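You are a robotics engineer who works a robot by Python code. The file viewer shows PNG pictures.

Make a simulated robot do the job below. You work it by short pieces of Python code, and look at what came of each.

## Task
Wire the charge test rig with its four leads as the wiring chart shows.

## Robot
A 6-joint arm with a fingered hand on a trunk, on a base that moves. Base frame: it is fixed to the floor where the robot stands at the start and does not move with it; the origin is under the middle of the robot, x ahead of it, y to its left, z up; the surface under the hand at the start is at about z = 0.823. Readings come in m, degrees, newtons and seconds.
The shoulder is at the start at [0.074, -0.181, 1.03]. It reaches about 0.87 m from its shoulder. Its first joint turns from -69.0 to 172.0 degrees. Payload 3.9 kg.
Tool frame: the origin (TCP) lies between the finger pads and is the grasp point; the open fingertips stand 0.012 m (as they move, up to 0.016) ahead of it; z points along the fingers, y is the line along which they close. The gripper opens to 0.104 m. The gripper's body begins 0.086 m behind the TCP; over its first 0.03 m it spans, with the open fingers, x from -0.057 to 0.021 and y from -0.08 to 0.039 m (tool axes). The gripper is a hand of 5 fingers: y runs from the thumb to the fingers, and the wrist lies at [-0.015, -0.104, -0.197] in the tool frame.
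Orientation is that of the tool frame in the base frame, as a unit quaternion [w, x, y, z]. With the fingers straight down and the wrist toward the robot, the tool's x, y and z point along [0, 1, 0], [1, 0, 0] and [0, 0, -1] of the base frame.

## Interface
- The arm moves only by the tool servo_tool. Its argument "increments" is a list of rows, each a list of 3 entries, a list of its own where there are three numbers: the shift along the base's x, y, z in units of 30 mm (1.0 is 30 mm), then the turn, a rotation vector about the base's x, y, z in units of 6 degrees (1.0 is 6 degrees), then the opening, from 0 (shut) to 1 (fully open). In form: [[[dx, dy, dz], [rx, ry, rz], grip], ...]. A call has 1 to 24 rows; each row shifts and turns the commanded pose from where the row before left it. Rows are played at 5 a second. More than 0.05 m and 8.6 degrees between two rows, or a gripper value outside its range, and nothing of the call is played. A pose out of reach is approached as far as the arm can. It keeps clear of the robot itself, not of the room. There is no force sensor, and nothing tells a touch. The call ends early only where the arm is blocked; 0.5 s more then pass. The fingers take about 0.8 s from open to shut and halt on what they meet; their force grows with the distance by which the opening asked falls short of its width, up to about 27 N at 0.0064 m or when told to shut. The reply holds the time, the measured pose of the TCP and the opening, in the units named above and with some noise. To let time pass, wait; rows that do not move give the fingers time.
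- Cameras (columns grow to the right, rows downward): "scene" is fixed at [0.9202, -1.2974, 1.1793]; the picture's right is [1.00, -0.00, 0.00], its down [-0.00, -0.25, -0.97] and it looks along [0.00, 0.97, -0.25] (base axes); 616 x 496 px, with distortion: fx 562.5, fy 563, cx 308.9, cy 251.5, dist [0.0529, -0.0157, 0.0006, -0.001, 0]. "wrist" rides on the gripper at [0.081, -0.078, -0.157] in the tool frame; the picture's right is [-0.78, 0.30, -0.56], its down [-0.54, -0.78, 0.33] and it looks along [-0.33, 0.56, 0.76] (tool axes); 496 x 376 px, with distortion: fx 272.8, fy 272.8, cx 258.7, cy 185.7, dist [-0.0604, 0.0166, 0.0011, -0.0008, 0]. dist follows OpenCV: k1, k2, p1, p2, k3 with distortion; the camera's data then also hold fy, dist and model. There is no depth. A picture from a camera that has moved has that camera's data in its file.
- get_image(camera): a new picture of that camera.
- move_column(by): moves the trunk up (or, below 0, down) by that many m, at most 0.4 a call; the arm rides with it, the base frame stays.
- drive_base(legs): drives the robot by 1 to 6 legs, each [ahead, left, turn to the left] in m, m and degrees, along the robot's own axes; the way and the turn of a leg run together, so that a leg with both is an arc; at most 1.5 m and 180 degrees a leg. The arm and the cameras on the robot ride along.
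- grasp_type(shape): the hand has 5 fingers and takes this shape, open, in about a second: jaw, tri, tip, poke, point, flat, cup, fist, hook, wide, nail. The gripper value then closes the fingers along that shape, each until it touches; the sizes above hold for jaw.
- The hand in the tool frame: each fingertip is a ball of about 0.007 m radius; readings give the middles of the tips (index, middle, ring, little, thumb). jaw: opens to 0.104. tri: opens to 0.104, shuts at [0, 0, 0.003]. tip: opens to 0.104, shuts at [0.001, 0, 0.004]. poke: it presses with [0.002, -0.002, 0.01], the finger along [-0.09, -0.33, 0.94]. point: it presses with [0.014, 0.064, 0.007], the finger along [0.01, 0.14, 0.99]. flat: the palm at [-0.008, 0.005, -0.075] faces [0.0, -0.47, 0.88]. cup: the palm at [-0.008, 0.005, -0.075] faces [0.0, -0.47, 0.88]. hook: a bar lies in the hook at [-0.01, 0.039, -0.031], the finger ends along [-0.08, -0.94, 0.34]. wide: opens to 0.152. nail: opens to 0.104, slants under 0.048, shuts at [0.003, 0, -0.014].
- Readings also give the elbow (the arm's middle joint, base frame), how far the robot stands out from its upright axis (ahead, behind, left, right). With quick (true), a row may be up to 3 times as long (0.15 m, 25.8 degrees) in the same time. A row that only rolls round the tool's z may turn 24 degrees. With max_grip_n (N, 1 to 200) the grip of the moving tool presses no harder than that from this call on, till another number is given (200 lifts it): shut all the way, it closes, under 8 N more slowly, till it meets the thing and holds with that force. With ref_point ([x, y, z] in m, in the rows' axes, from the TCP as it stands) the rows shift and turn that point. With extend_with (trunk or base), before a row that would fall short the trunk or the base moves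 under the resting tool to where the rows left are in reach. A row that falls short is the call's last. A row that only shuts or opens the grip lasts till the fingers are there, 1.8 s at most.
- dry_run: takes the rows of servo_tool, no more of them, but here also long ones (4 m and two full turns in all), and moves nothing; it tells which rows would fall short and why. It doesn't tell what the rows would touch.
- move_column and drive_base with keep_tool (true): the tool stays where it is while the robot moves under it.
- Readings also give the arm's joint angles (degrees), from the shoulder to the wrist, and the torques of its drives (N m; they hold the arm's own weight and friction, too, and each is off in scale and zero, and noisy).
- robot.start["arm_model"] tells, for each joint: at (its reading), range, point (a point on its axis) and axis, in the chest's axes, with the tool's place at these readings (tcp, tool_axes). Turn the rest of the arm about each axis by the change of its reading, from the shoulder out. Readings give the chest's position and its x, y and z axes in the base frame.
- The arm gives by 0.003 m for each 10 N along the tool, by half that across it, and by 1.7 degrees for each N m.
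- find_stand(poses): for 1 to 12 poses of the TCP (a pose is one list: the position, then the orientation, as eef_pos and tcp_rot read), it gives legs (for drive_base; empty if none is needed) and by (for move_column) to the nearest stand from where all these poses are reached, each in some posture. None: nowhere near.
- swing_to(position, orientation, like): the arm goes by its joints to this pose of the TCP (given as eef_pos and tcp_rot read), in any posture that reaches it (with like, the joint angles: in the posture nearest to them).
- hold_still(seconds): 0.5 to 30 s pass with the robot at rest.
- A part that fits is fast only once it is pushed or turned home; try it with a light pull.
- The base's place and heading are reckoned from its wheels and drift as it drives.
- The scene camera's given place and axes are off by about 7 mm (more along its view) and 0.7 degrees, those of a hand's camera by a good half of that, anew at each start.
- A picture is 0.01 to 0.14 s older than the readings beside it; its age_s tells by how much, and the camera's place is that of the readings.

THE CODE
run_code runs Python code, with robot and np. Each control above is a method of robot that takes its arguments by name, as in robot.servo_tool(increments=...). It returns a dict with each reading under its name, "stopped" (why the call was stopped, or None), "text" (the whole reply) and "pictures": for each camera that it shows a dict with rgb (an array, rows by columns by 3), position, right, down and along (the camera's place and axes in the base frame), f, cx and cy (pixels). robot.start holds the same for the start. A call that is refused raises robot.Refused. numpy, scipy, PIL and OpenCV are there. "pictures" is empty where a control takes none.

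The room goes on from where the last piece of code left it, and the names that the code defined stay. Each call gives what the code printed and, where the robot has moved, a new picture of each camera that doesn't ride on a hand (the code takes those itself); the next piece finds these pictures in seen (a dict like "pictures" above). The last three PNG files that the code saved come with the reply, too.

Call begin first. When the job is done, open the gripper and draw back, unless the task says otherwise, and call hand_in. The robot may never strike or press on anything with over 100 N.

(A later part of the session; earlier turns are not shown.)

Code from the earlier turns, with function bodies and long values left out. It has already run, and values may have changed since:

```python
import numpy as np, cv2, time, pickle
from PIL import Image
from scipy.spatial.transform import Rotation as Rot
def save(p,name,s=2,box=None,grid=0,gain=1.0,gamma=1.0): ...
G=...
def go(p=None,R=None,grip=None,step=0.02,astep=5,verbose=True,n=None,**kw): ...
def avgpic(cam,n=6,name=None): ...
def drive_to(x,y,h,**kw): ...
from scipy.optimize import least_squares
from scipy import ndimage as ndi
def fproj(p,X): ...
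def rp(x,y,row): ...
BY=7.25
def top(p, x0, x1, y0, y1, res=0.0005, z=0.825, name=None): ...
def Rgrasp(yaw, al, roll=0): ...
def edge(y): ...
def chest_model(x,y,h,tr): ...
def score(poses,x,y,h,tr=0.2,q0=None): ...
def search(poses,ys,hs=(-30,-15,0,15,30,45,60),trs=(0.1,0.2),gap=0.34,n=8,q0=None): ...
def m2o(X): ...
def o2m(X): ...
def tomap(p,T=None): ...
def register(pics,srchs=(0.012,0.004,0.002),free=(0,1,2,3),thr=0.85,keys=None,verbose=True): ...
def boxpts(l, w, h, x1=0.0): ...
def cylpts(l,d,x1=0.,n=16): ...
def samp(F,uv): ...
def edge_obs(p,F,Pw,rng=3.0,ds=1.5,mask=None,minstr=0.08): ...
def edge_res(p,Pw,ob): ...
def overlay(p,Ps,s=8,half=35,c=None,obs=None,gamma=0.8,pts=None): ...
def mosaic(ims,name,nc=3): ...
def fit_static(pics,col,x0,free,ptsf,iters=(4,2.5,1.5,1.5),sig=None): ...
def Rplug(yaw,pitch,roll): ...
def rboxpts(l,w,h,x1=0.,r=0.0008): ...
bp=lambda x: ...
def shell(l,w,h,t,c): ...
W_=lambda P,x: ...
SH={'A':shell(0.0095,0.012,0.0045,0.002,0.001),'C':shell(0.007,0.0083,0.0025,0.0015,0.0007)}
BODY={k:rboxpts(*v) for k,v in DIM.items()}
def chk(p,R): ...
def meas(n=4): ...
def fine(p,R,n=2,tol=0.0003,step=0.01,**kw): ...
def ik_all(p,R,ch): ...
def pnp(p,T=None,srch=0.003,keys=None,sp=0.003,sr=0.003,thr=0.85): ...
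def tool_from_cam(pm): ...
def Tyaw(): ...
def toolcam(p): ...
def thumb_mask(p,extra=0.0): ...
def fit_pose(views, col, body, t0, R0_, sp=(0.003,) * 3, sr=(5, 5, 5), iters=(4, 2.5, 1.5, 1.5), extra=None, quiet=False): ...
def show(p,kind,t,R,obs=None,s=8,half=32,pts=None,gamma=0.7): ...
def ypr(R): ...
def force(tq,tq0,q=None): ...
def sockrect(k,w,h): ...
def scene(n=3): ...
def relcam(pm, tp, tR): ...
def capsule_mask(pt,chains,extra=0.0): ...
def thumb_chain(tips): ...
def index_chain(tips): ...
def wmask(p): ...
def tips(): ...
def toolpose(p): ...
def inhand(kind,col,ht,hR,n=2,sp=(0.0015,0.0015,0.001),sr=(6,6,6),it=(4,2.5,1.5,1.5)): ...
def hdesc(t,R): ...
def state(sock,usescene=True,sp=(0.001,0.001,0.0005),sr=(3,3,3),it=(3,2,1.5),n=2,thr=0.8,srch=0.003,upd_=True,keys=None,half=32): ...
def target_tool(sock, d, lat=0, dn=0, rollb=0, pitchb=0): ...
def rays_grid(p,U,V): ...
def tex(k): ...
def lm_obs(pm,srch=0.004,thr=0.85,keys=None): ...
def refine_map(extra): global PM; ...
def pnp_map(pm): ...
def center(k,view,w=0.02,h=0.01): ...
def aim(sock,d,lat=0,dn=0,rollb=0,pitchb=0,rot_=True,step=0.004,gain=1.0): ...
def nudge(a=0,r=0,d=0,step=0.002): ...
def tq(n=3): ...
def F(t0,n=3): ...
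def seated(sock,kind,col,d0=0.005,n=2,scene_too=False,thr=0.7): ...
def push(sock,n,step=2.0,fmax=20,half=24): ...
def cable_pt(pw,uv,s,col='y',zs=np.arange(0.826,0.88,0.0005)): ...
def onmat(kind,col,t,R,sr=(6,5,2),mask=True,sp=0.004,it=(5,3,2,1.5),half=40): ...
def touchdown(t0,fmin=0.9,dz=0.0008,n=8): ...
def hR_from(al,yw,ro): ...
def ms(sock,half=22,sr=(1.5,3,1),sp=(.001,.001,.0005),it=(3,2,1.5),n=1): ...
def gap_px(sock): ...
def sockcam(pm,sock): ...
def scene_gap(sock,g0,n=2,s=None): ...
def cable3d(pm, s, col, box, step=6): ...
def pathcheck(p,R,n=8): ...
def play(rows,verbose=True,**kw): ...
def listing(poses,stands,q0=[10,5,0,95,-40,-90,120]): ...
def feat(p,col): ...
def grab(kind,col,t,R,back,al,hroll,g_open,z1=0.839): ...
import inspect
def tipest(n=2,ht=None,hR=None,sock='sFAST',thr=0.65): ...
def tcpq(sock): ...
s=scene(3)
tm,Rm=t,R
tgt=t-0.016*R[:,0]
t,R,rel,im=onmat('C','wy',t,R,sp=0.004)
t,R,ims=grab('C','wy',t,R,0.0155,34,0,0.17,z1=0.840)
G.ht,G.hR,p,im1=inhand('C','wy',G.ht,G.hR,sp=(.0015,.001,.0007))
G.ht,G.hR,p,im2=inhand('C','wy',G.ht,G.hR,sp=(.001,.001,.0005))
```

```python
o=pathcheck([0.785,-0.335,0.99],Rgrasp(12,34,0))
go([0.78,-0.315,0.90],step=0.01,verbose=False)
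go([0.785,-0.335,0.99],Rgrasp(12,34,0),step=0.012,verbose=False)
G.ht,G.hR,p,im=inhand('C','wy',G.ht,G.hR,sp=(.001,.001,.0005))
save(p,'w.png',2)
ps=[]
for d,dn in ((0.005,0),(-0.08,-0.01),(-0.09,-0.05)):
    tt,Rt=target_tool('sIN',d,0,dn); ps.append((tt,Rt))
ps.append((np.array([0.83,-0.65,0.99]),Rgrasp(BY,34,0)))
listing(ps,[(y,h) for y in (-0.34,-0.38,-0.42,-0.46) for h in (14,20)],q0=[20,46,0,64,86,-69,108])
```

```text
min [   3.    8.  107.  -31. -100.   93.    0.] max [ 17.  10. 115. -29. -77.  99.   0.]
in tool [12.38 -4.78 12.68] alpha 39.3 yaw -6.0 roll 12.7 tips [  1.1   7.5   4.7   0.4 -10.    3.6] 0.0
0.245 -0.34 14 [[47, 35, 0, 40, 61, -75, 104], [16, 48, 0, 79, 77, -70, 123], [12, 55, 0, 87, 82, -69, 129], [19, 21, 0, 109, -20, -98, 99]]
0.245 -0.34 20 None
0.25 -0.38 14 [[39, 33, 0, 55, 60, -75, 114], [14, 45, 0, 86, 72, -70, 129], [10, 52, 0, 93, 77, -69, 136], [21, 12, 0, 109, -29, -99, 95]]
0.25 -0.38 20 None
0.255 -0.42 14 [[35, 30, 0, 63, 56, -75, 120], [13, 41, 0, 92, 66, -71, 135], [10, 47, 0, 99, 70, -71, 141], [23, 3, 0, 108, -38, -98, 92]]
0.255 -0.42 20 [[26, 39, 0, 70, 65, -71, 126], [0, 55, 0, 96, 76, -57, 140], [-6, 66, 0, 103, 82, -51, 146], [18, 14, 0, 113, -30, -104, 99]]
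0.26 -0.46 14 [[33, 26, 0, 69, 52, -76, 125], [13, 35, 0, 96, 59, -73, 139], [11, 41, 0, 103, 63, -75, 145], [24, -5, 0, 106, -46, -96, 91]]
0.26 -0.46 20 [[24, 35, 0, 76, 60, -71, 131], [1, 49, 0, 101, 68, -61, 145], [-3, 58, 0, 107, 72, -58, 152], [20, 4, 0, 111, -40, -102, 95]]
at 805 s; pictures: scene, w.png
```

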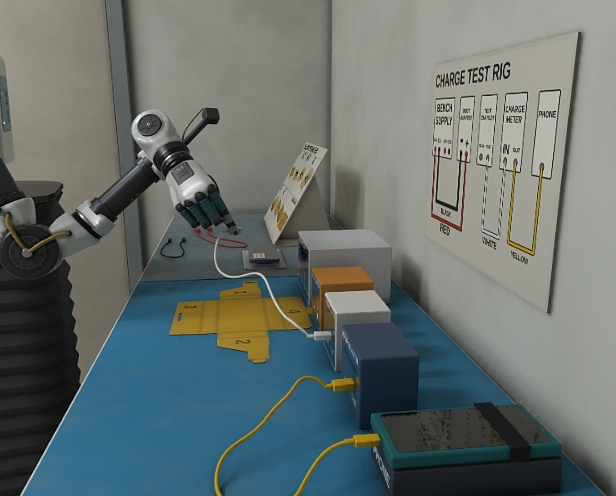

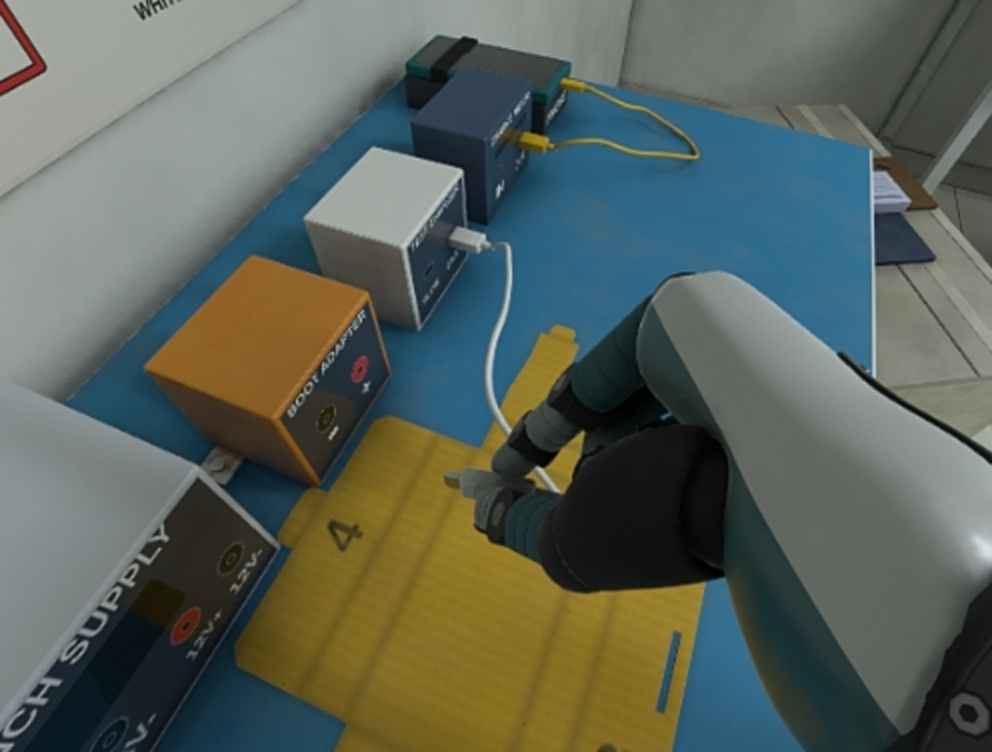

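```python
im0=im
drive_to(0.255,-0.405,16); print(G.cp)
G.col='w'
G.ht,G.hR,p,im=inhand('C','w',G.ht,G.hR,sp=(.0005,.0005,.0003))
save(p,'w.png',2); mosaic([im0,im],'m.png',2)
register([p],srchs=(0.02,0.005,0.003),thr=0.8)
```

```text
base [0.2527, -0.403, 16.0] None []
t 807.9 pos [ 0.8123 -0.6426  0.9871] err mm [0. 0. 0.] deg [0. 0. 0.] w 0.0 q [17.0, 10.1, 0.0, 115.7, -30.9, -100.9, 92.9] stop None
[ 0.8123 -0.6426  0.9871]
in tool [12.35 -4.21 12.53] alpha 38.6 yaw 0.3 roll 4.3 tips [  1.1   7.5   4.7   0.4 -10.    3.6] 0.0
[['sSLOW', 'tGER', 'sIN', 'tIN', 'tCHA', 'tMET']] dx mm [-2.0351  5.1867 -1.7018] yaw -0.1110183901642251 rms px 0.09571361831206276
[['tGER', 'sIN', 'tIN', 'tCHA', 'tMET']] dx mm [ 0.1909 -0.0697 -0.3087] yaw 0.04159549110317894 rms px 0.08196163670909345
[['tGER', 'sIN', 'tIN', 'tCHA', 'tMET']] dx mm [ 0.0198 -0.0013 -0.029 ] yaw -0.0016293169543513714 rms px 0.0814337227006886
at 808 s; pictures: scene, w.png, m.png
```

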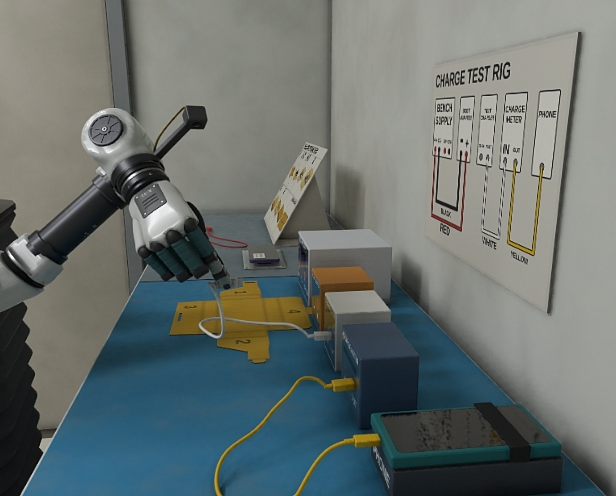

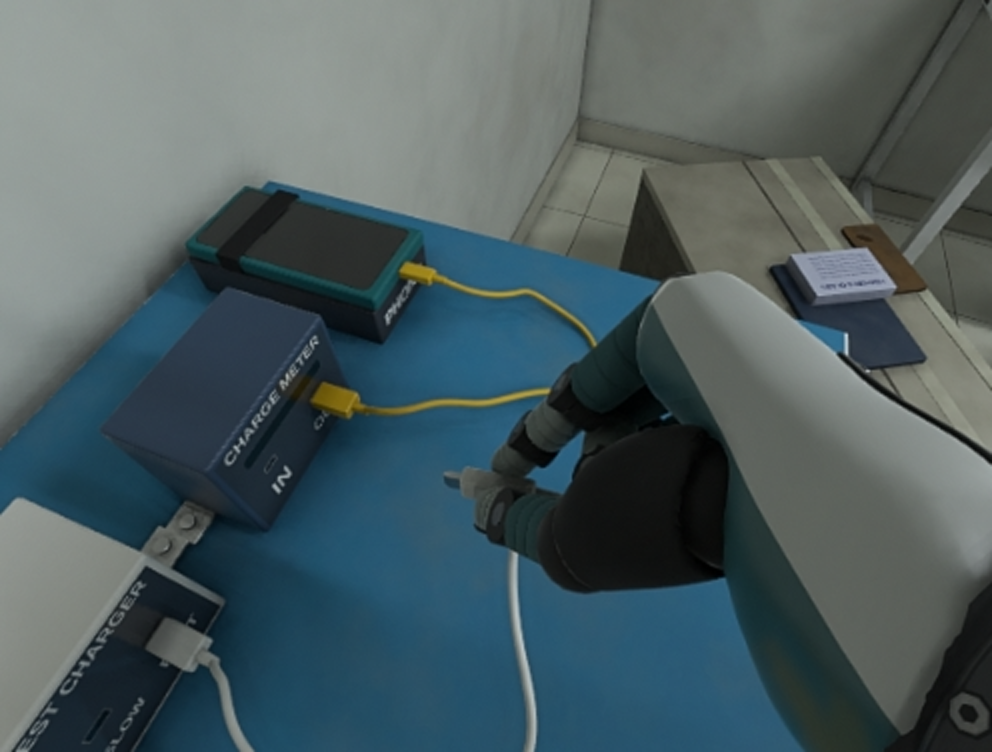

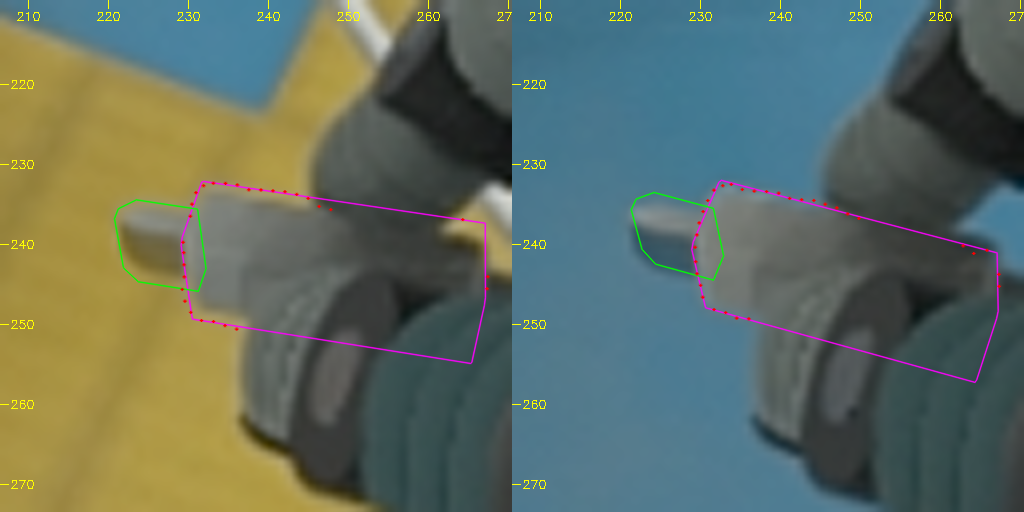

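```python
G.ht=np.array([12.25,-3.95,12.9])*1e-3
tt,Rt=target_tool('sIN',-0.09,-0.005,-0.06); tt=m2o(tt); Rt=G.T[0]@Rt
mid=Rgrasp(BY,37,45)
o=pathcheck([tt[0]-0.01,tt[1],0.97],mid)
go([tt[0]-0.01,tt[1],0.97],mid,step=0.012,verbose=False)
o=pathcheck(tt,Rt)
go(tt,Rt,step=0.012,verbose=False); print(G.cp,G.r['joint angles'])
ims=state('sIN',usescene=2,thr=0.7,half=26,sp=(.0004,.0004,.0003),sr=(3,3,3),srch=0.005)
mosaic(ims,'m.png',2); save(G.st['p'],'w.png',2)
```

```text
min [   9.   14.  116.  -22. -106.   98.    0.] max [ 17.  49. 118.  42. -87. 143.   0.]
min [ -1.  53.  97.  48. -81. 130.   0.] max [  6.  61. 115.  93. -53. 147.   0.]
[ 0.8508 -0.6454  0.9248] [-0.8, 61.3, 0.0, 98.0, 93.9, -51.6, 131.1]
in tool [12.41 -3.42 12.72] alpha 40.5 yaw -0.2 roll 3.7 | tip (in,right,down) mm [-90.38  -5.85 -60.75] ang [-0.9  0.5 -2.1] | lm 9 pnp-read [ 0.3 -0.8 -0.9] th [  0.8 -10.2   2.4] n [31, 6]
at 813 s; pictures: scene, m.png, w.png
```

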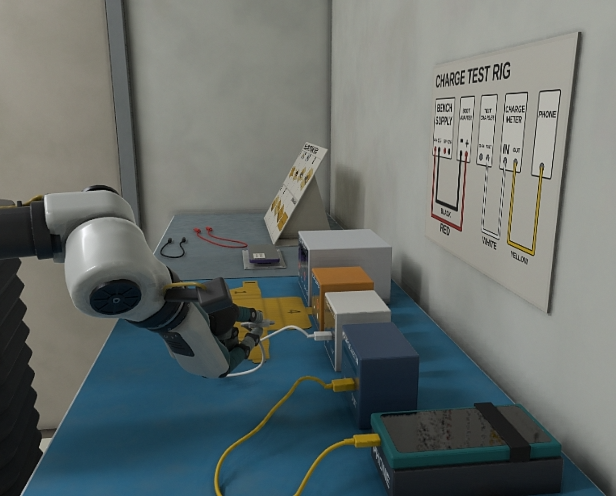

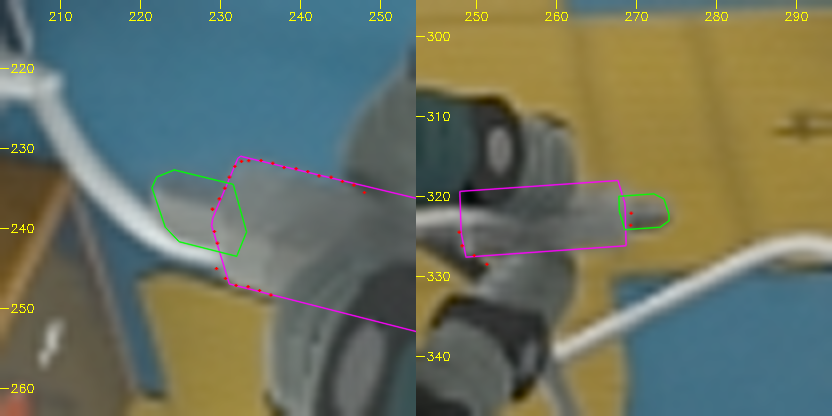

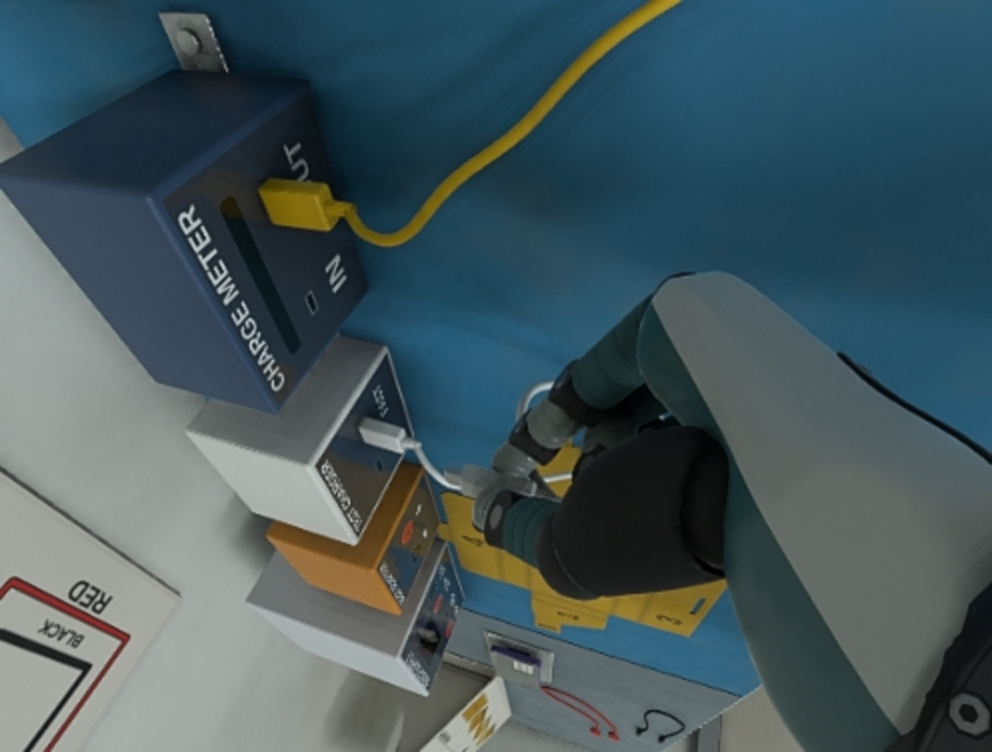

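```python
save(G.st['s'],'s0.png',5,[170,280,370,420],gamma=.8)
t0=tq(2)
aim('sIN',-0.09,0.0,-0.030,step=0.008)
ims=state('sIN',usescene=False,thr=0.7,half=26,sp=(.0004,.0004,.0003),sr=(2,2,2),srch=0.005)
aim('sIN',-0.085,0.0,-0.012,step=0.005)
ims=state('sIN',usescene=False,thr=0.7,half=26,sp=(.0004,.0004,.0003),sr=(2,2,2),srch=0.005)
save(G.st['s'],'s.png',5,[170,280,370,420],gamma=.8)
mosaic(ims,'m.png',2); save(G.st['p'],'w.png',2)
```

```text
in tool [12.58 -3.4  12.64] alpha 39.2 yaw 2.1 roll 6.1 | tip (in,right,down) mm [-90.49  -1.   -28.78] ang [ 2.7 -2.4  1.5] | lm 8 pnp-read [ 0.2 -3.1 -1.4] th [  0.8 -10.2   2.4] n [33]
in tool [12.66 -3.36 12.55] alpha 38.4 yaw 2.8 roll 7.5 | tip (in,right,down) mm [-84.64   1.34 -12.3 ] ang [ 1.5 -0.3  0.8] | lm 9 pnp-read [ 0.1 -2.5 -0. ] th [  0.8 -10.2   2.4] n [33]
at 816 s; pictures: scene, s.png, m.png, w.png
```

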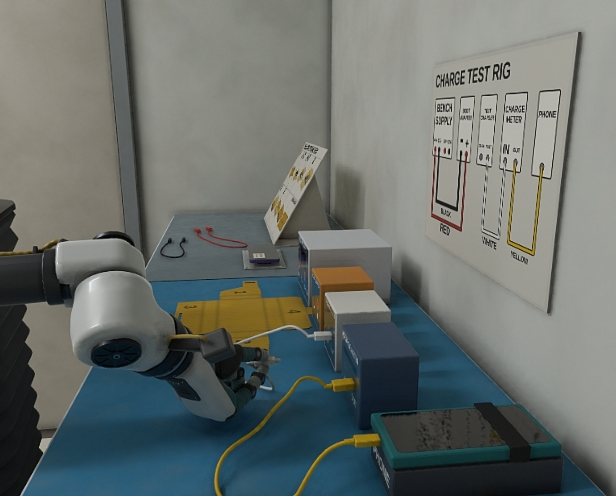

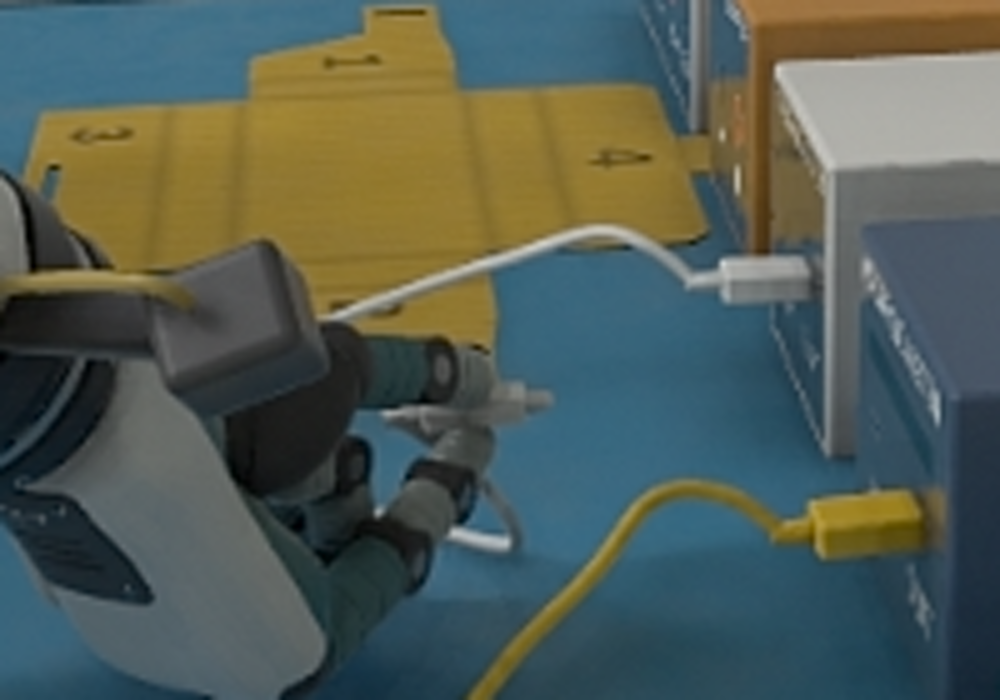

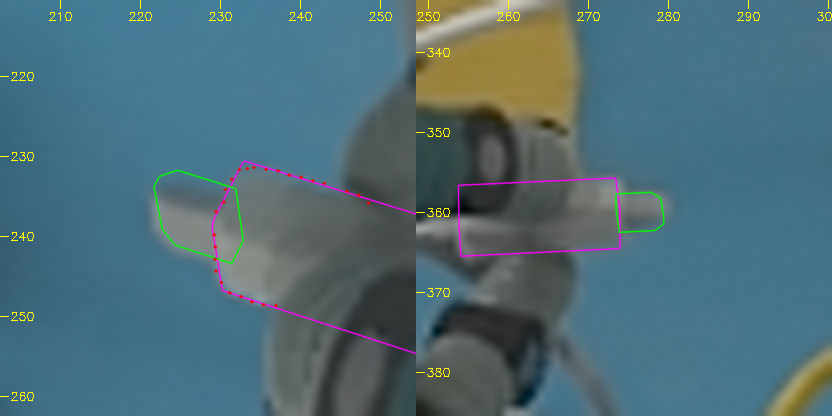

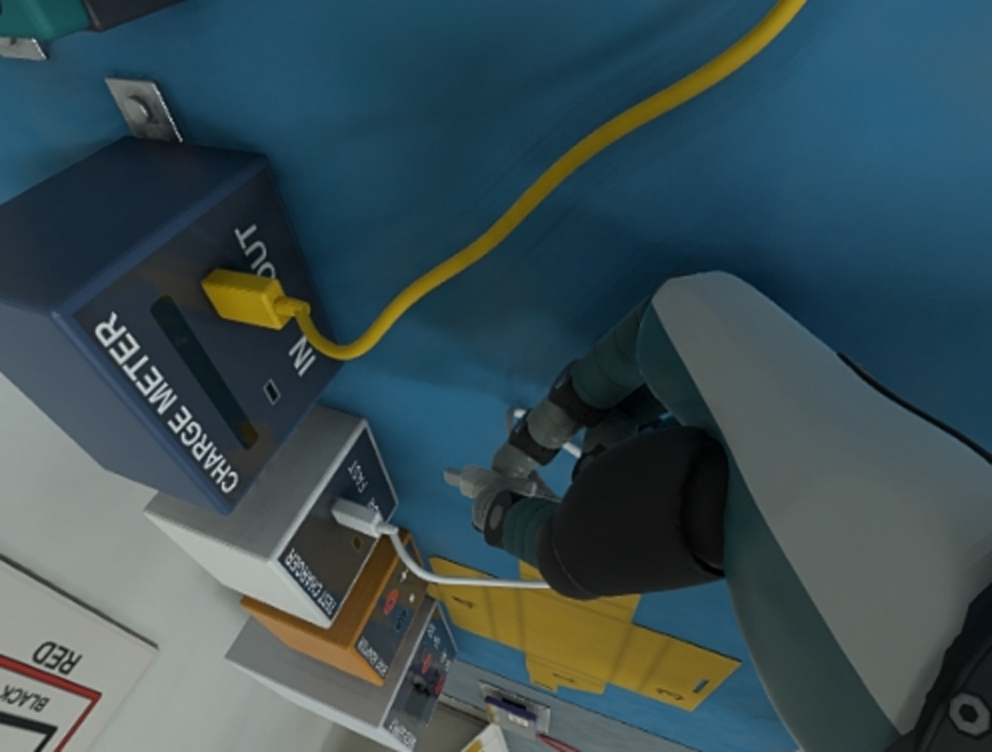

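```python
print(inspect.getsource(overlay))
p=avgpic('wrist',4); s=scene(4)
save(s,'s.png',24,[245,348,285,374],gamma=.7); save(p,'w.png',20,[215,222,270,258],gamma=.7)
ims=state('sIN',usescene=1,thr=0.7,half=26,sp=(.0006,.0006,.0004),sr=(3,3,5),srch=0.005,n=3,upd_=False)
mosaic(ims,'m.png',2)
```

```text
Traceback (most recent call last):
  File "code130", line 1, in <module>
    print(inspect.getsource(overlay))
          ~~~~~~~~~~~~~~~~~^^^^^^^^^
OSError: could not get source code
at 816 s; pictures: none, as the robot has not moved
```

```python
p=avgpic('wrist',4); s=scene(4)
save(s,'s.png',24,[245,348,285,374],gamma=.7); save(p,'w.png',18,[215,222,270,258],gamma=.7)
ims=state('sIN',usescene=1,thr=0.7,half=26,sp=(.0006,.0006,.0004),sr=(3,3,5),srch=0.005,n=3,upd_=False)
mosaic(ims,'m.png',2)
```

```text
in tool [12.66 -3.32 12.54] alpha 39.1 yaw 3.2 roll 8.5 | tip (in,right,down) mm [-84.64   1.28 -12.2 ] ang [ 2.6 -0.8  0.1] | lm 9 pnp-read [ 0.1 -2.5 -0. ] th [  0.8 -10.2   2.4] n [33, 23]
at 816 s; pictures: s.png, w.png, m.png
```

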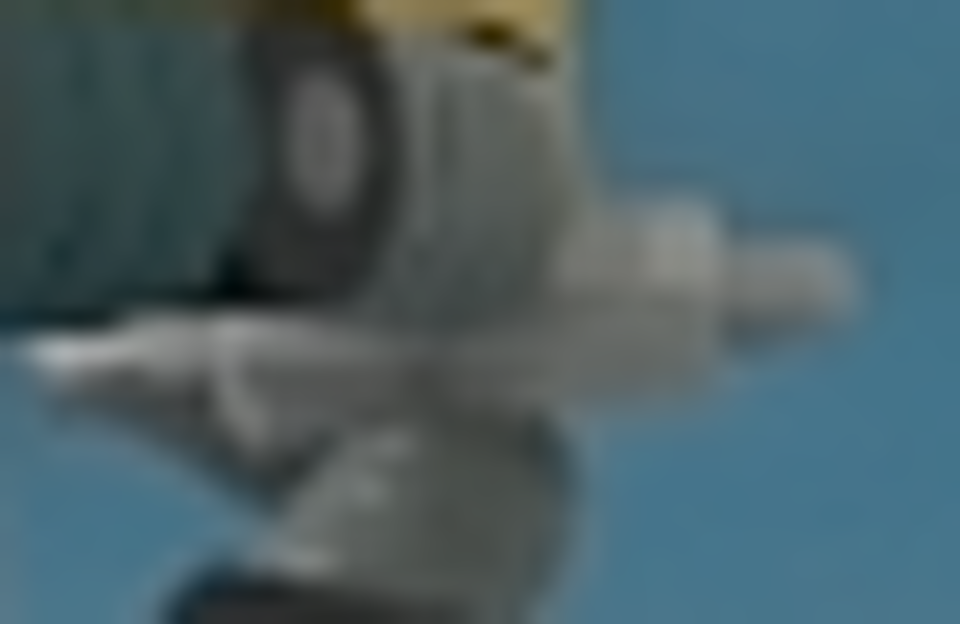

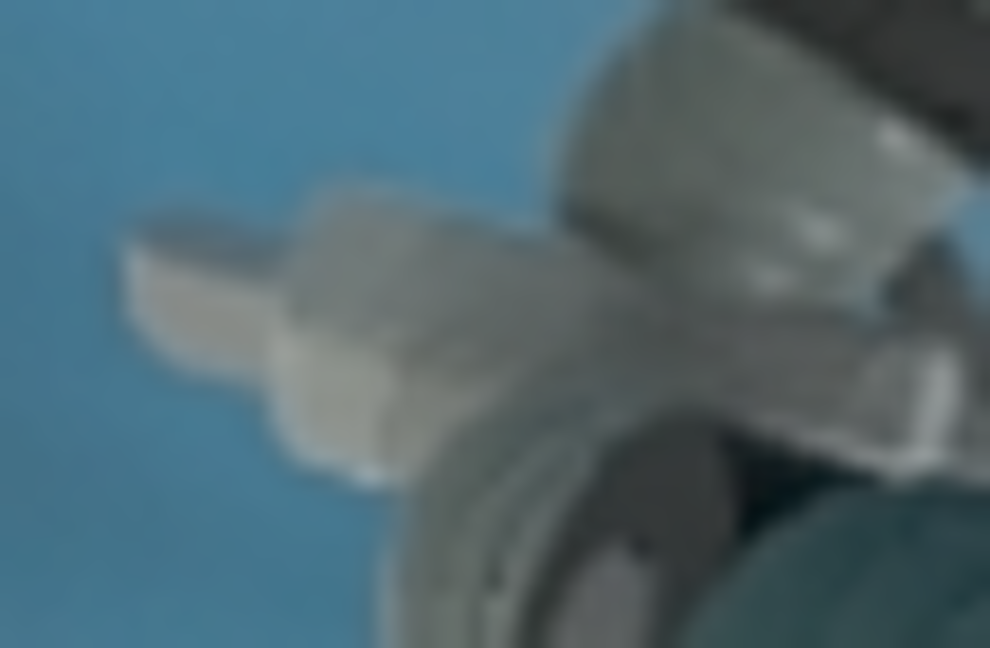

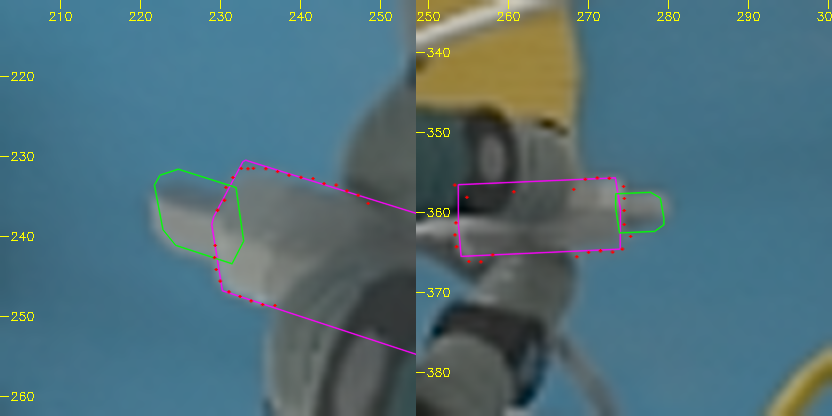

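```python
from scipy.spatial import ConvexHull
def render(view,parts,box,sig,S=3):
    u0,v0,u1,v1=box; U,V=np.meshgrid(u0+(np.arange((u1-u0)*S)+.5)/S-.5,v0+(np.arange((v1-v0)*S)+.5)/S-.5); a=np.zeros(U.shape)
    for P in parts:
        eq=ConvexHull(fproj(view,P)).equations; d=(U[...,None]*eq[:,0]+V[...,None]*eq[:,1]+eq[:,2]).max(-1)
        a=np.maximum(a,np.clip(.5-d*S,0,1))
    a=ndi.gaussian_filter(a,sig*S,mode='nearest'); return a.reshape(v1-v0,S,u1-u0,S).mean((1,3))
def maskgrid(m,box,dil=1):
    u0,v0,u1,v1=box; M=np.array([[bool(m((u,v))) for u in range(u0,u1)] for v in range(v0,v1)]) if m else np.zeros((v1-v0,u1-u0),bool)
    return ndi.binary_dilation(M,iterations=dil) if dil else M
def alpha_blue(view,box):
    u0,v0,u1,v1=box; im=(view['rgb'][v0:v1,u0:u1]/255.)**2.2; d=im[...,2]-im[...,0]; return d
def fit_sil(items,parts,t0,R0_,sp=(.0005,.0005,.0003),sr=(4,4,4),noise=0.08):
    # items: (view, box, keep mask, free picture offset px); background level and blur are fitted too
    D=[alpha_blue(v,b) for v,b,k,o in items]; bg=[np.percentile(d[k],80) for d,(v,b,k,o) in zip(D,items)]
    pose=lambda x:(t0+x[:3]*1e-3,R0_@Rot.from_rotvec(x[3:6],degrees=True).as_matrix())
    def f(x,ret=False):
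        t,R=pose(x); r=[]; ou=[]
        for i,(v,b,k,o) in enumerate(items):
            y=x[6+5*i:11+5*i]; vv=dict(v); vv['cx']=v['cx']+y[0]; vv['cy']=v['cy']+y[1]
            a=render(vv,[P@R.T+t for P in parts],b,0.8+0.2*y[2]); e=(D[i]/bg[i]-((1-a)*(1+0.1*y[3])+a*0.05*y[4]))*k
            r+= [e[k]/noise/2,y[:2]/o,y[2:]/2]; ou.append((D[i]/bg[i]*k,(1-a)*k,e))
        if ret: return ou
        return np.concatenate(r+[x[:3]*1e-3/np.array(sp),x[3:6]/np.array(sr)])
    n=6+5*len(items)
    def jac(x):
        return np.array([(f(x+h)-f(x-h))/0.1 for h in np.eye(n)*0.05]).T
    s=least_squares(f,np.zeros(n),jac=jac,loss='soft_l1',max_nfev=15); C=np.linalg.pinv(s.jac.T@s.jac)
    print('dx',np.round(s.x,2),'sd',np.round(np.sqrt(np.diag(C))[:6],2))
    ims=[cv2.resize(np.clip(np.hstack([a*200,b*200,128+e*400]),0,255).astype(np.uint8),None,fx=8,fy=8,interpolation=cv2.INTER_NEAREST) for a,b,e in f(s.x,True)]
    return pose(s.x)+([np.dstack([i]*3) for i in ims],)
pt=G.st['pt']; st=G.st['st']; P_=G.st['p']
bw=(216,226,250,254); kw=np.ones((28,34),bool); Ug,Vg=np.meshgrid(np.arange(216,250),np.arange(226,254)); kw&=(Ug<243)&~((Ug>234)&(Vg>243))
bs=(266,351,286,370); Ug,Vg=np.meshgrid(np.arange(266,286),np.arange(351,370)); ks=(Ug>270)
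R_0=G.hR@Rot.from_rotvec([0,0,0],degrees=True).as_matrix()
t,R,ims=fit_sil([(pt,bw,kw,0.01),(st,bs,ks,1.0)],[BODY['C'],SH['C']],np.array([12.25,-3.9,12.9])*1e-3,R_0,sr=(8,8,8)); print(hdesc(t,R))
Image.fromarray(ims[0]).save('a.png'); Image.fromarray(ims[1]).save('b.png')
mosaic([overlay(v,[BODY['C']@R.T+t,SH['C']@R.T+t],8,30,c=fproj(v,(t-R[:,0]*0.008)[None])[0],gamma=0.7) for v in (pt,st)],'m.png',2)
```

```text
dx [ 0.18  0.17  0.02 -7.36  6.69  4.8   0.   -0.    1.96 -0.76  1.16  0.89 -0.14  3.34 -0.66 -2.13] sd [0.16 0.13 0.29 1.11 1.09 1.99]
in tool [12.43 -3.73 12.92] alpha 33.2 yaw -3.6 roll 0.1
at 816 s; pictures: a.png, b.png, m.png
```

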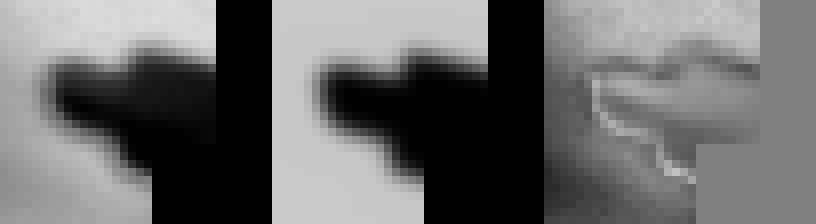

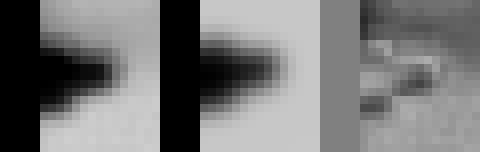

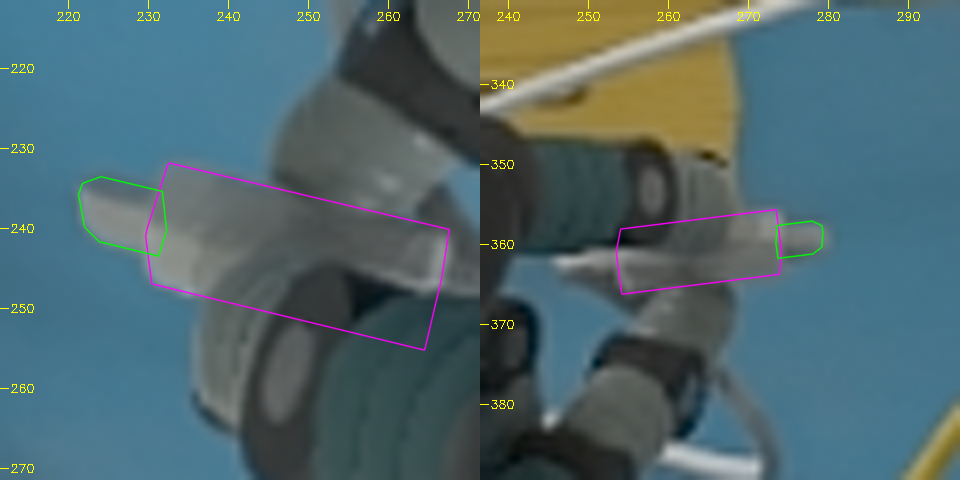

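```python
G.ht,G.hR=t,R; cp0,cR0=G.cp.copy(),G.cR.copy()
V1=(pt,st)
go(G.cp+[0,0,0.03],step=0.01,verbose=False)
o=pathcheck(G.cp,Rgrasp(BY,35,35)); go(G.cp,Rgrasp(BY,35,35),verbose=False)
ims=state('sIN',usescene=False,thr=0.7,half=30,sp=(.0001,.0001,.0001),sr=(.1,.1,.1),srch=0.005,n=4,upd_=False)
mosaic(ims,'m.png',2); c=fproj(G.st['st'],G.ht[None])[0].astype(int); print(c)
save(G.st['s'],'s.png',20,[c[0]-35,c[1]-15,c[0]+12,c[1]+15],gamma=.7); save(G.st['p'],'w.png',14,[215,222,285,262],gamma=.7)
```

```text
min [  1.  32.  97.  20. -90. 126.   0.] max [ 13.  56. 106.  80. -55. 137.   0.]
in tool [12.6  -3.72 12.97] alpha 33.2 yaw -3.6 roll 0.1 | tip (in,right,down) mm [-85.02  -0.52 -38.71] ang [-54.8   3.7  -0. ] | lm 7 pnp-read [-0.4 -1.1  0.9] th [  0.8 -10.2   2.4] n [30]
[272 340]
at 820 s; pictures: scene, m.png, s.png, w.png
```

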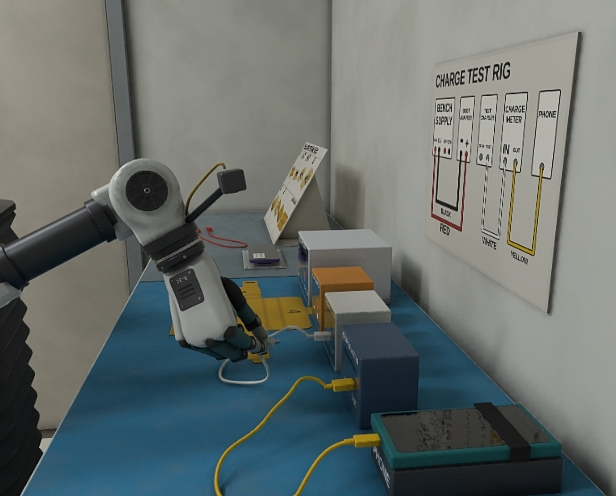

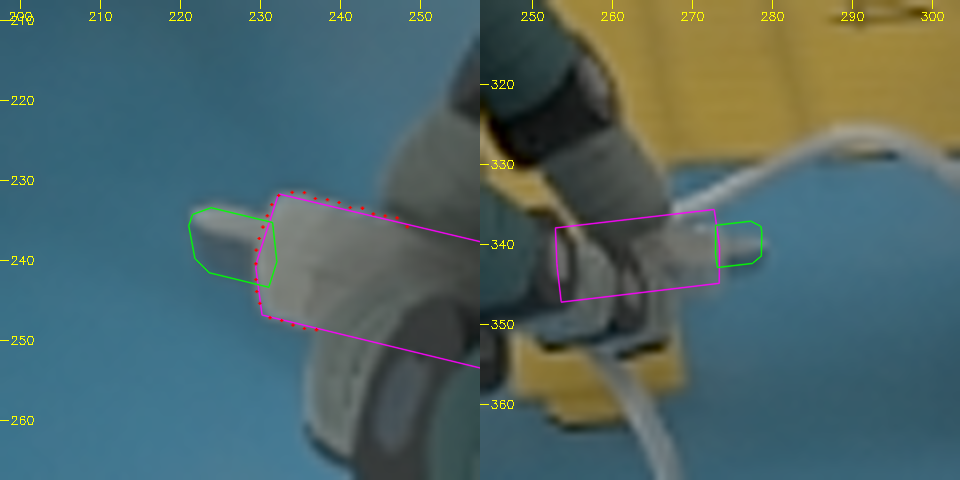

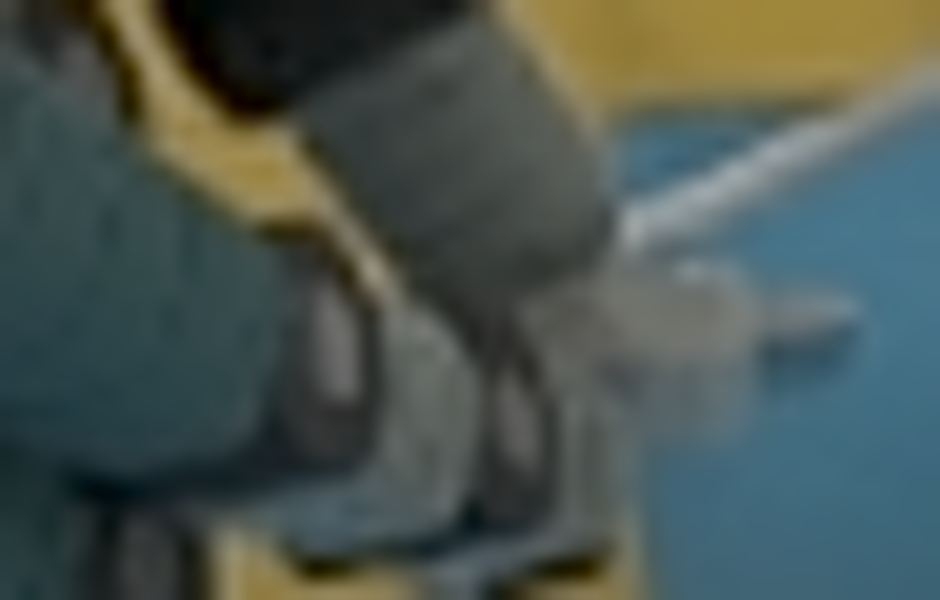

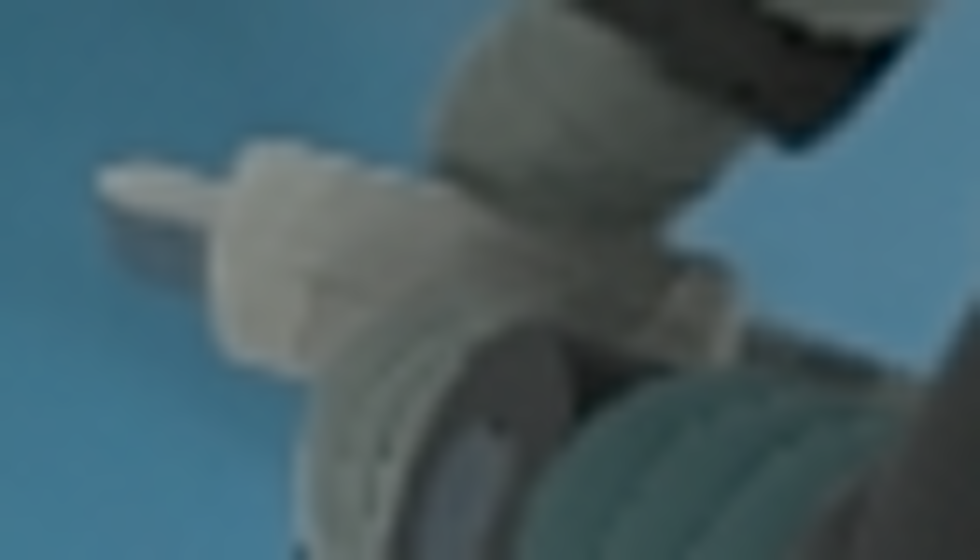

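```python
V2=(G.st['pt'],G.st['st']); T2=G.st['p']['tips']
tgt=G.cp+[0.0,-0.015,-0.022]
o=pathcheck(tgt,Rgrasp(BY,35,0)); go(tgt,Rgrasp(BY,35,0),verbose=False)
ims=state('sIN',usescene=False,thr=0.7,half=30,sp=(.0001,.0001,.0001),sr=(.1,.1,.1),srch=0.005,n=4,upd_=False)
V3=(G.st['pt'],G.st['st']); T3=G.st['p']['tips']
mosaic(ims,'m.png',2); c=fproj(G.st['st'],G.ht[None])[0].astype(int); print(c)
save(G.st['s'],'s.png',20,[c[0]-35,c[1]-15,c[0]+12,c[1]+15],gamma=.7); save(G.st['p'],'w.png',14,[215,222,285,262],gamma=.7)
```

```text
min [ 13.  12.  95. -30. -91. 108.   0.] max [ 14.  29. 105.  14. -82. 123.   0.]
in tool [12.61 -3.67 12.95] alpha 33.2 yaw -3.6 roll 0.1 | tip (in,right,down) mm [-86.69  15.27 -14.72] ang [-89.7   4.   -1.5] | lm 5 pnp-read [ 0.2 -0.4 -0.5] th [  0.8 -10.2   2.4] n [30]
[272 363]
at 822 s; pictures: scene, m.png, s.png, w.png
```

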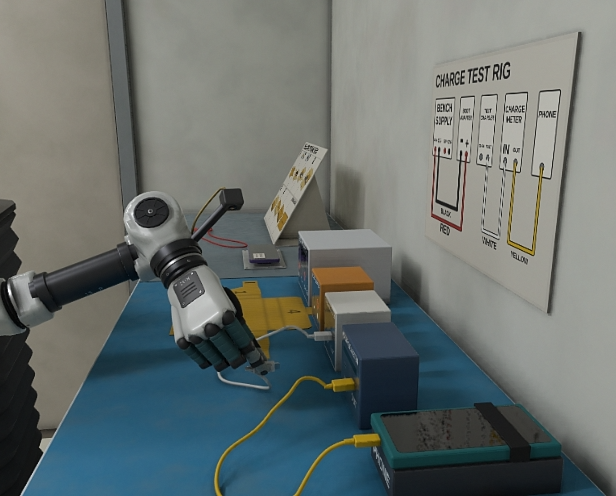

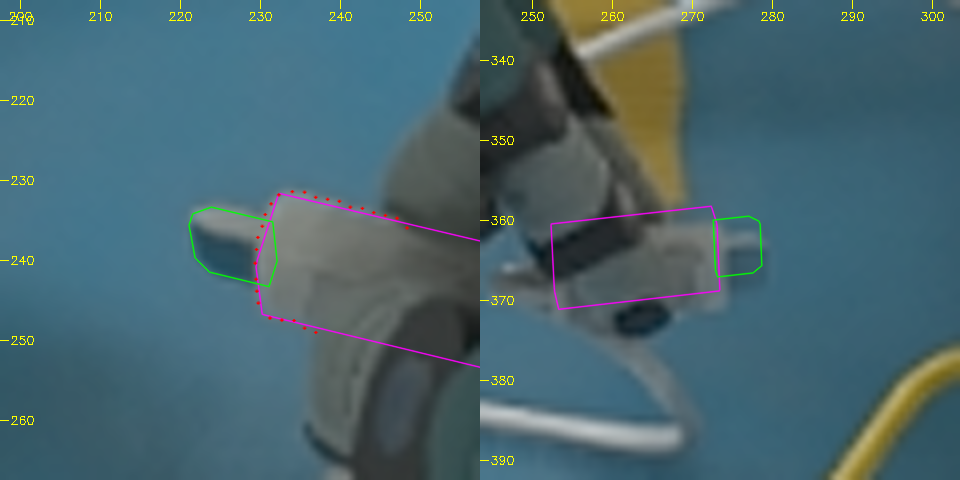

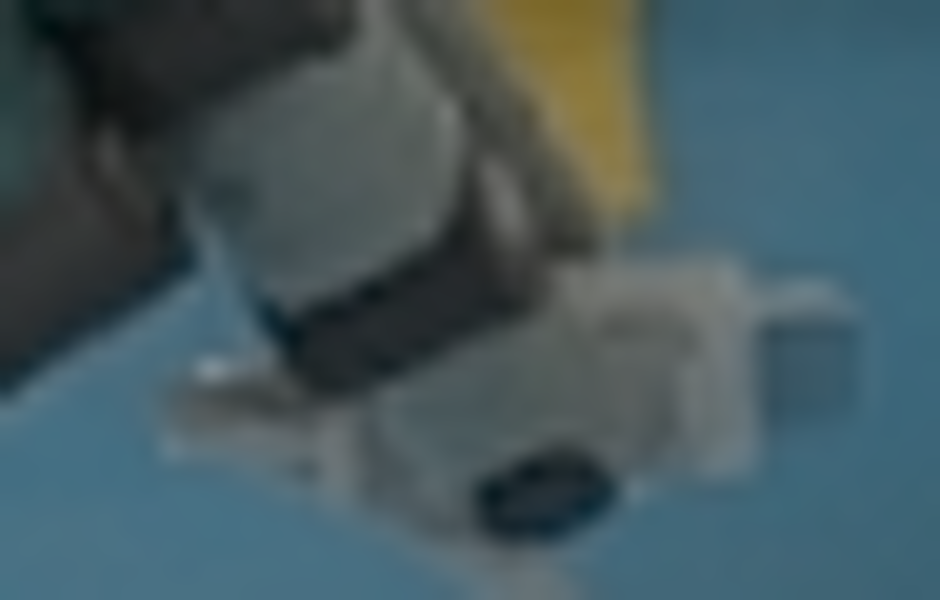

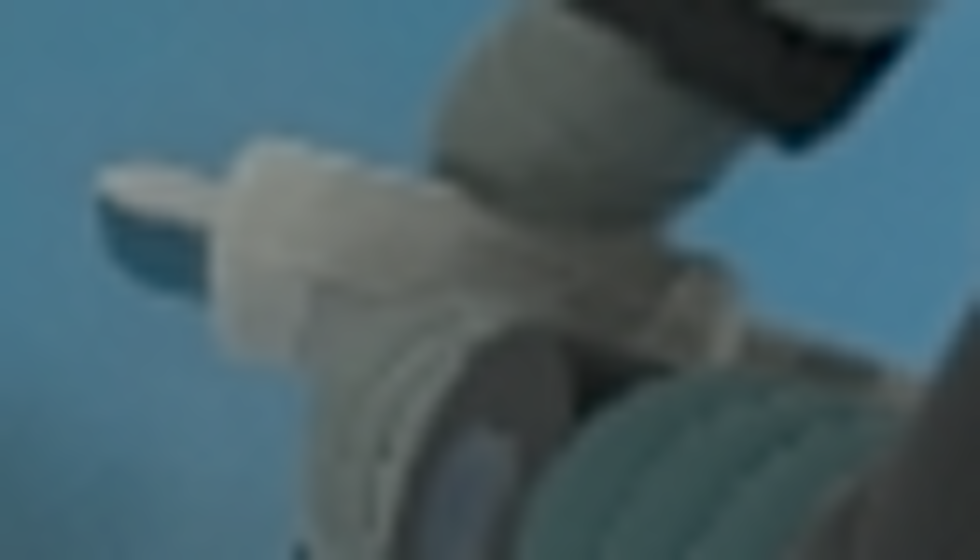

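```python
los=(G.ht-pt['position']); los/=np.linalg.norm(los)
tt=G.ht+los*0.0020
bs=(266,351,286,370); Ug,Vg=np.meshgrid(np.arange(266,286),np.arange(351,370)); ks=(Ug>270)
Rp=G.hR@Rot.from_rotvec([2,0,-1],degrees=True).as_matrix(); print(hdesc(tt,Rp))
t,R,ims=fit_sil([(V1[0],bw,kw,0.01),(V1[1],bs,ks,1.0)],[BODY['C'],SH['C']],tt,Rp,sp=(.0004,.0004,.00005),sr=(2,3,0.4)); print(hdesc(t,R))
mosaic([overlay(v,[BODY['C']@R.T+t,SH['C']@R.T+t,np.array([[-0.0355,0,0],[-.0355,.0003,.0003],[-.0355,-.0003,.0003]])@R.T+t],8,30,c=fproj(v,(t-R[:,0]*0.012)[None])[0],gamma=0.7) for v in (V1[0],V2[0],V3[0],V1[1],V2[1],V3[1])],'m.png',3)
G.ht,G.hR=t,R; HC=(t.copy(),R.copy())
```

```text
in tool [11.73 -3.01 14.65] alpha 34.2 yaw -3.6 roll 2.1
dx [ 0.02 -0.01  0.   -1.13 -0.23  0.07  0.    0.    1.9  -0.76  1.2   0.5  -0.19  3.25 -0.66 -1.98] sd [0.11 0.06 0.05 1.03 0.78 0.4 ]
in tool [11.74 -3.02 14.65] alpha 34.1 yaw -3.4 roll 0.9
at 822 s; pictures: m.png
```

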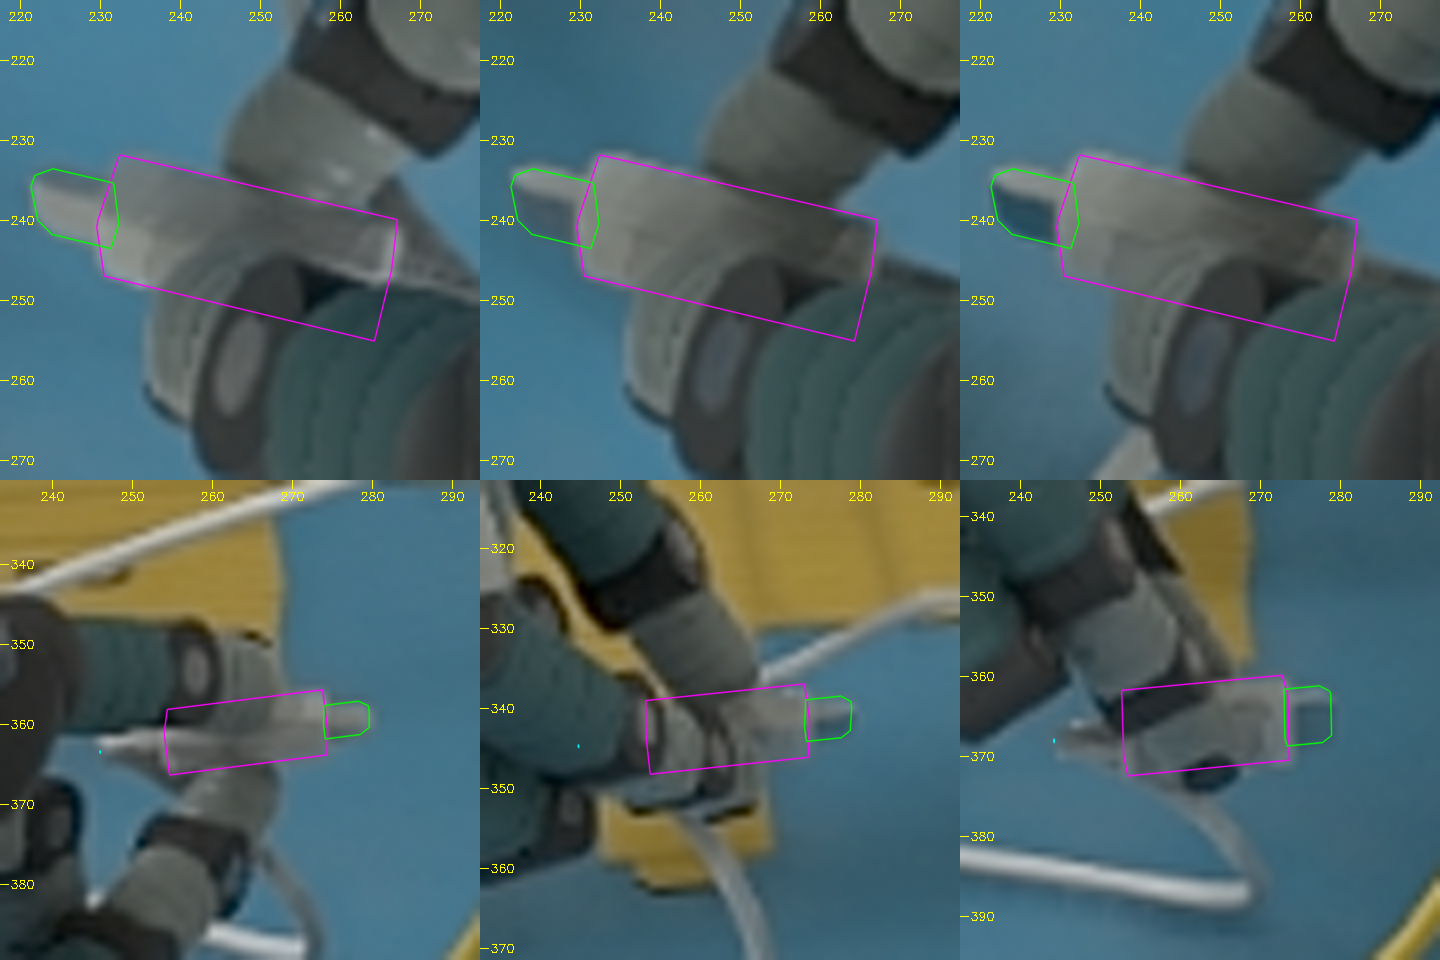

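```python
def look(sock,half=26,n=2,thr=0.7):
    ims=state(sock,usescene=False,thr=thr,half=half,sp=(1e-5,)*3,sr=(.01,)*3,it=(1.5,),srch=0.005,n=n,upd_=False); return ims
tt,Rt=target_tool('sIN',-0.085,0,-0.04,rollb=-2); tt=m2o(tt); Rt=G.T[0]@Rt
go(G.cp+[0,0.01,0.025],Rgrasp(BY,35,35),verbose=False)
o=pathcheck(tt,Rt); go(tt,Rt,verbose=False)
ims=look('sIN')
aim('sIN',-0.08,-0.004,-0.008,rollb=-2,step=0.006); t0=tq(2)
ims=look('sIN')
aim('sIN',-0.04,-0.002,-0.007,rollb=-2,step=0.005); print(F(t0,2))
ims=look('sIN')
save(G.st['s'],'s.png',5,[200,290,400,430],gamma=.8)
mosaic(ims,'m.png',2); save(G.st['p'],'w.png',2)
```

```text
min [  8.  38.  86.  32. -87. 123.   0.] max [ 11.  54. 106.  94. -66. 135.   0.]
in tool [11.74 -3.02 14.65] alpha 34.1 yaw -3.4 roll 0.9 | tip (in,right,down) mm [-85.69  -0.8  -41.6 ] ang [-2.2  0.2 -0.4] | lm 10 pnp-read [ 0.3 -1.7 -1.1] th [ 1.4 -8.5  3.6] n [30]
in tool [11.74 -3.02 14.65] alpha 34.1 yaw -3.4 roll 0.9 | tip (in,right,down) mm [-78.97  -4.9   -8.67] ang [-1.8  0.2  0.1] | lm 9 pnp-read [ 0.6 -1.2  0.8] th [ 1.4 -8.5  3.6] n [30]
[-0.8  1.2  0.1]
in tool [11.74 -3.02 14.65] alpha 34.1 yaw -3.4 roll 0.9 | tip (in,right,down) mm [-40.55  -0.84  -6.69] ang [-2.2 -0.5  0.1] | lm 9 pnp-read [ 0.8 -1.8 -1.5] th [ 1.4 -8.5  3.6] n [31]
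at 832 s; pictures: scene, s.png, m.png, w.png
```

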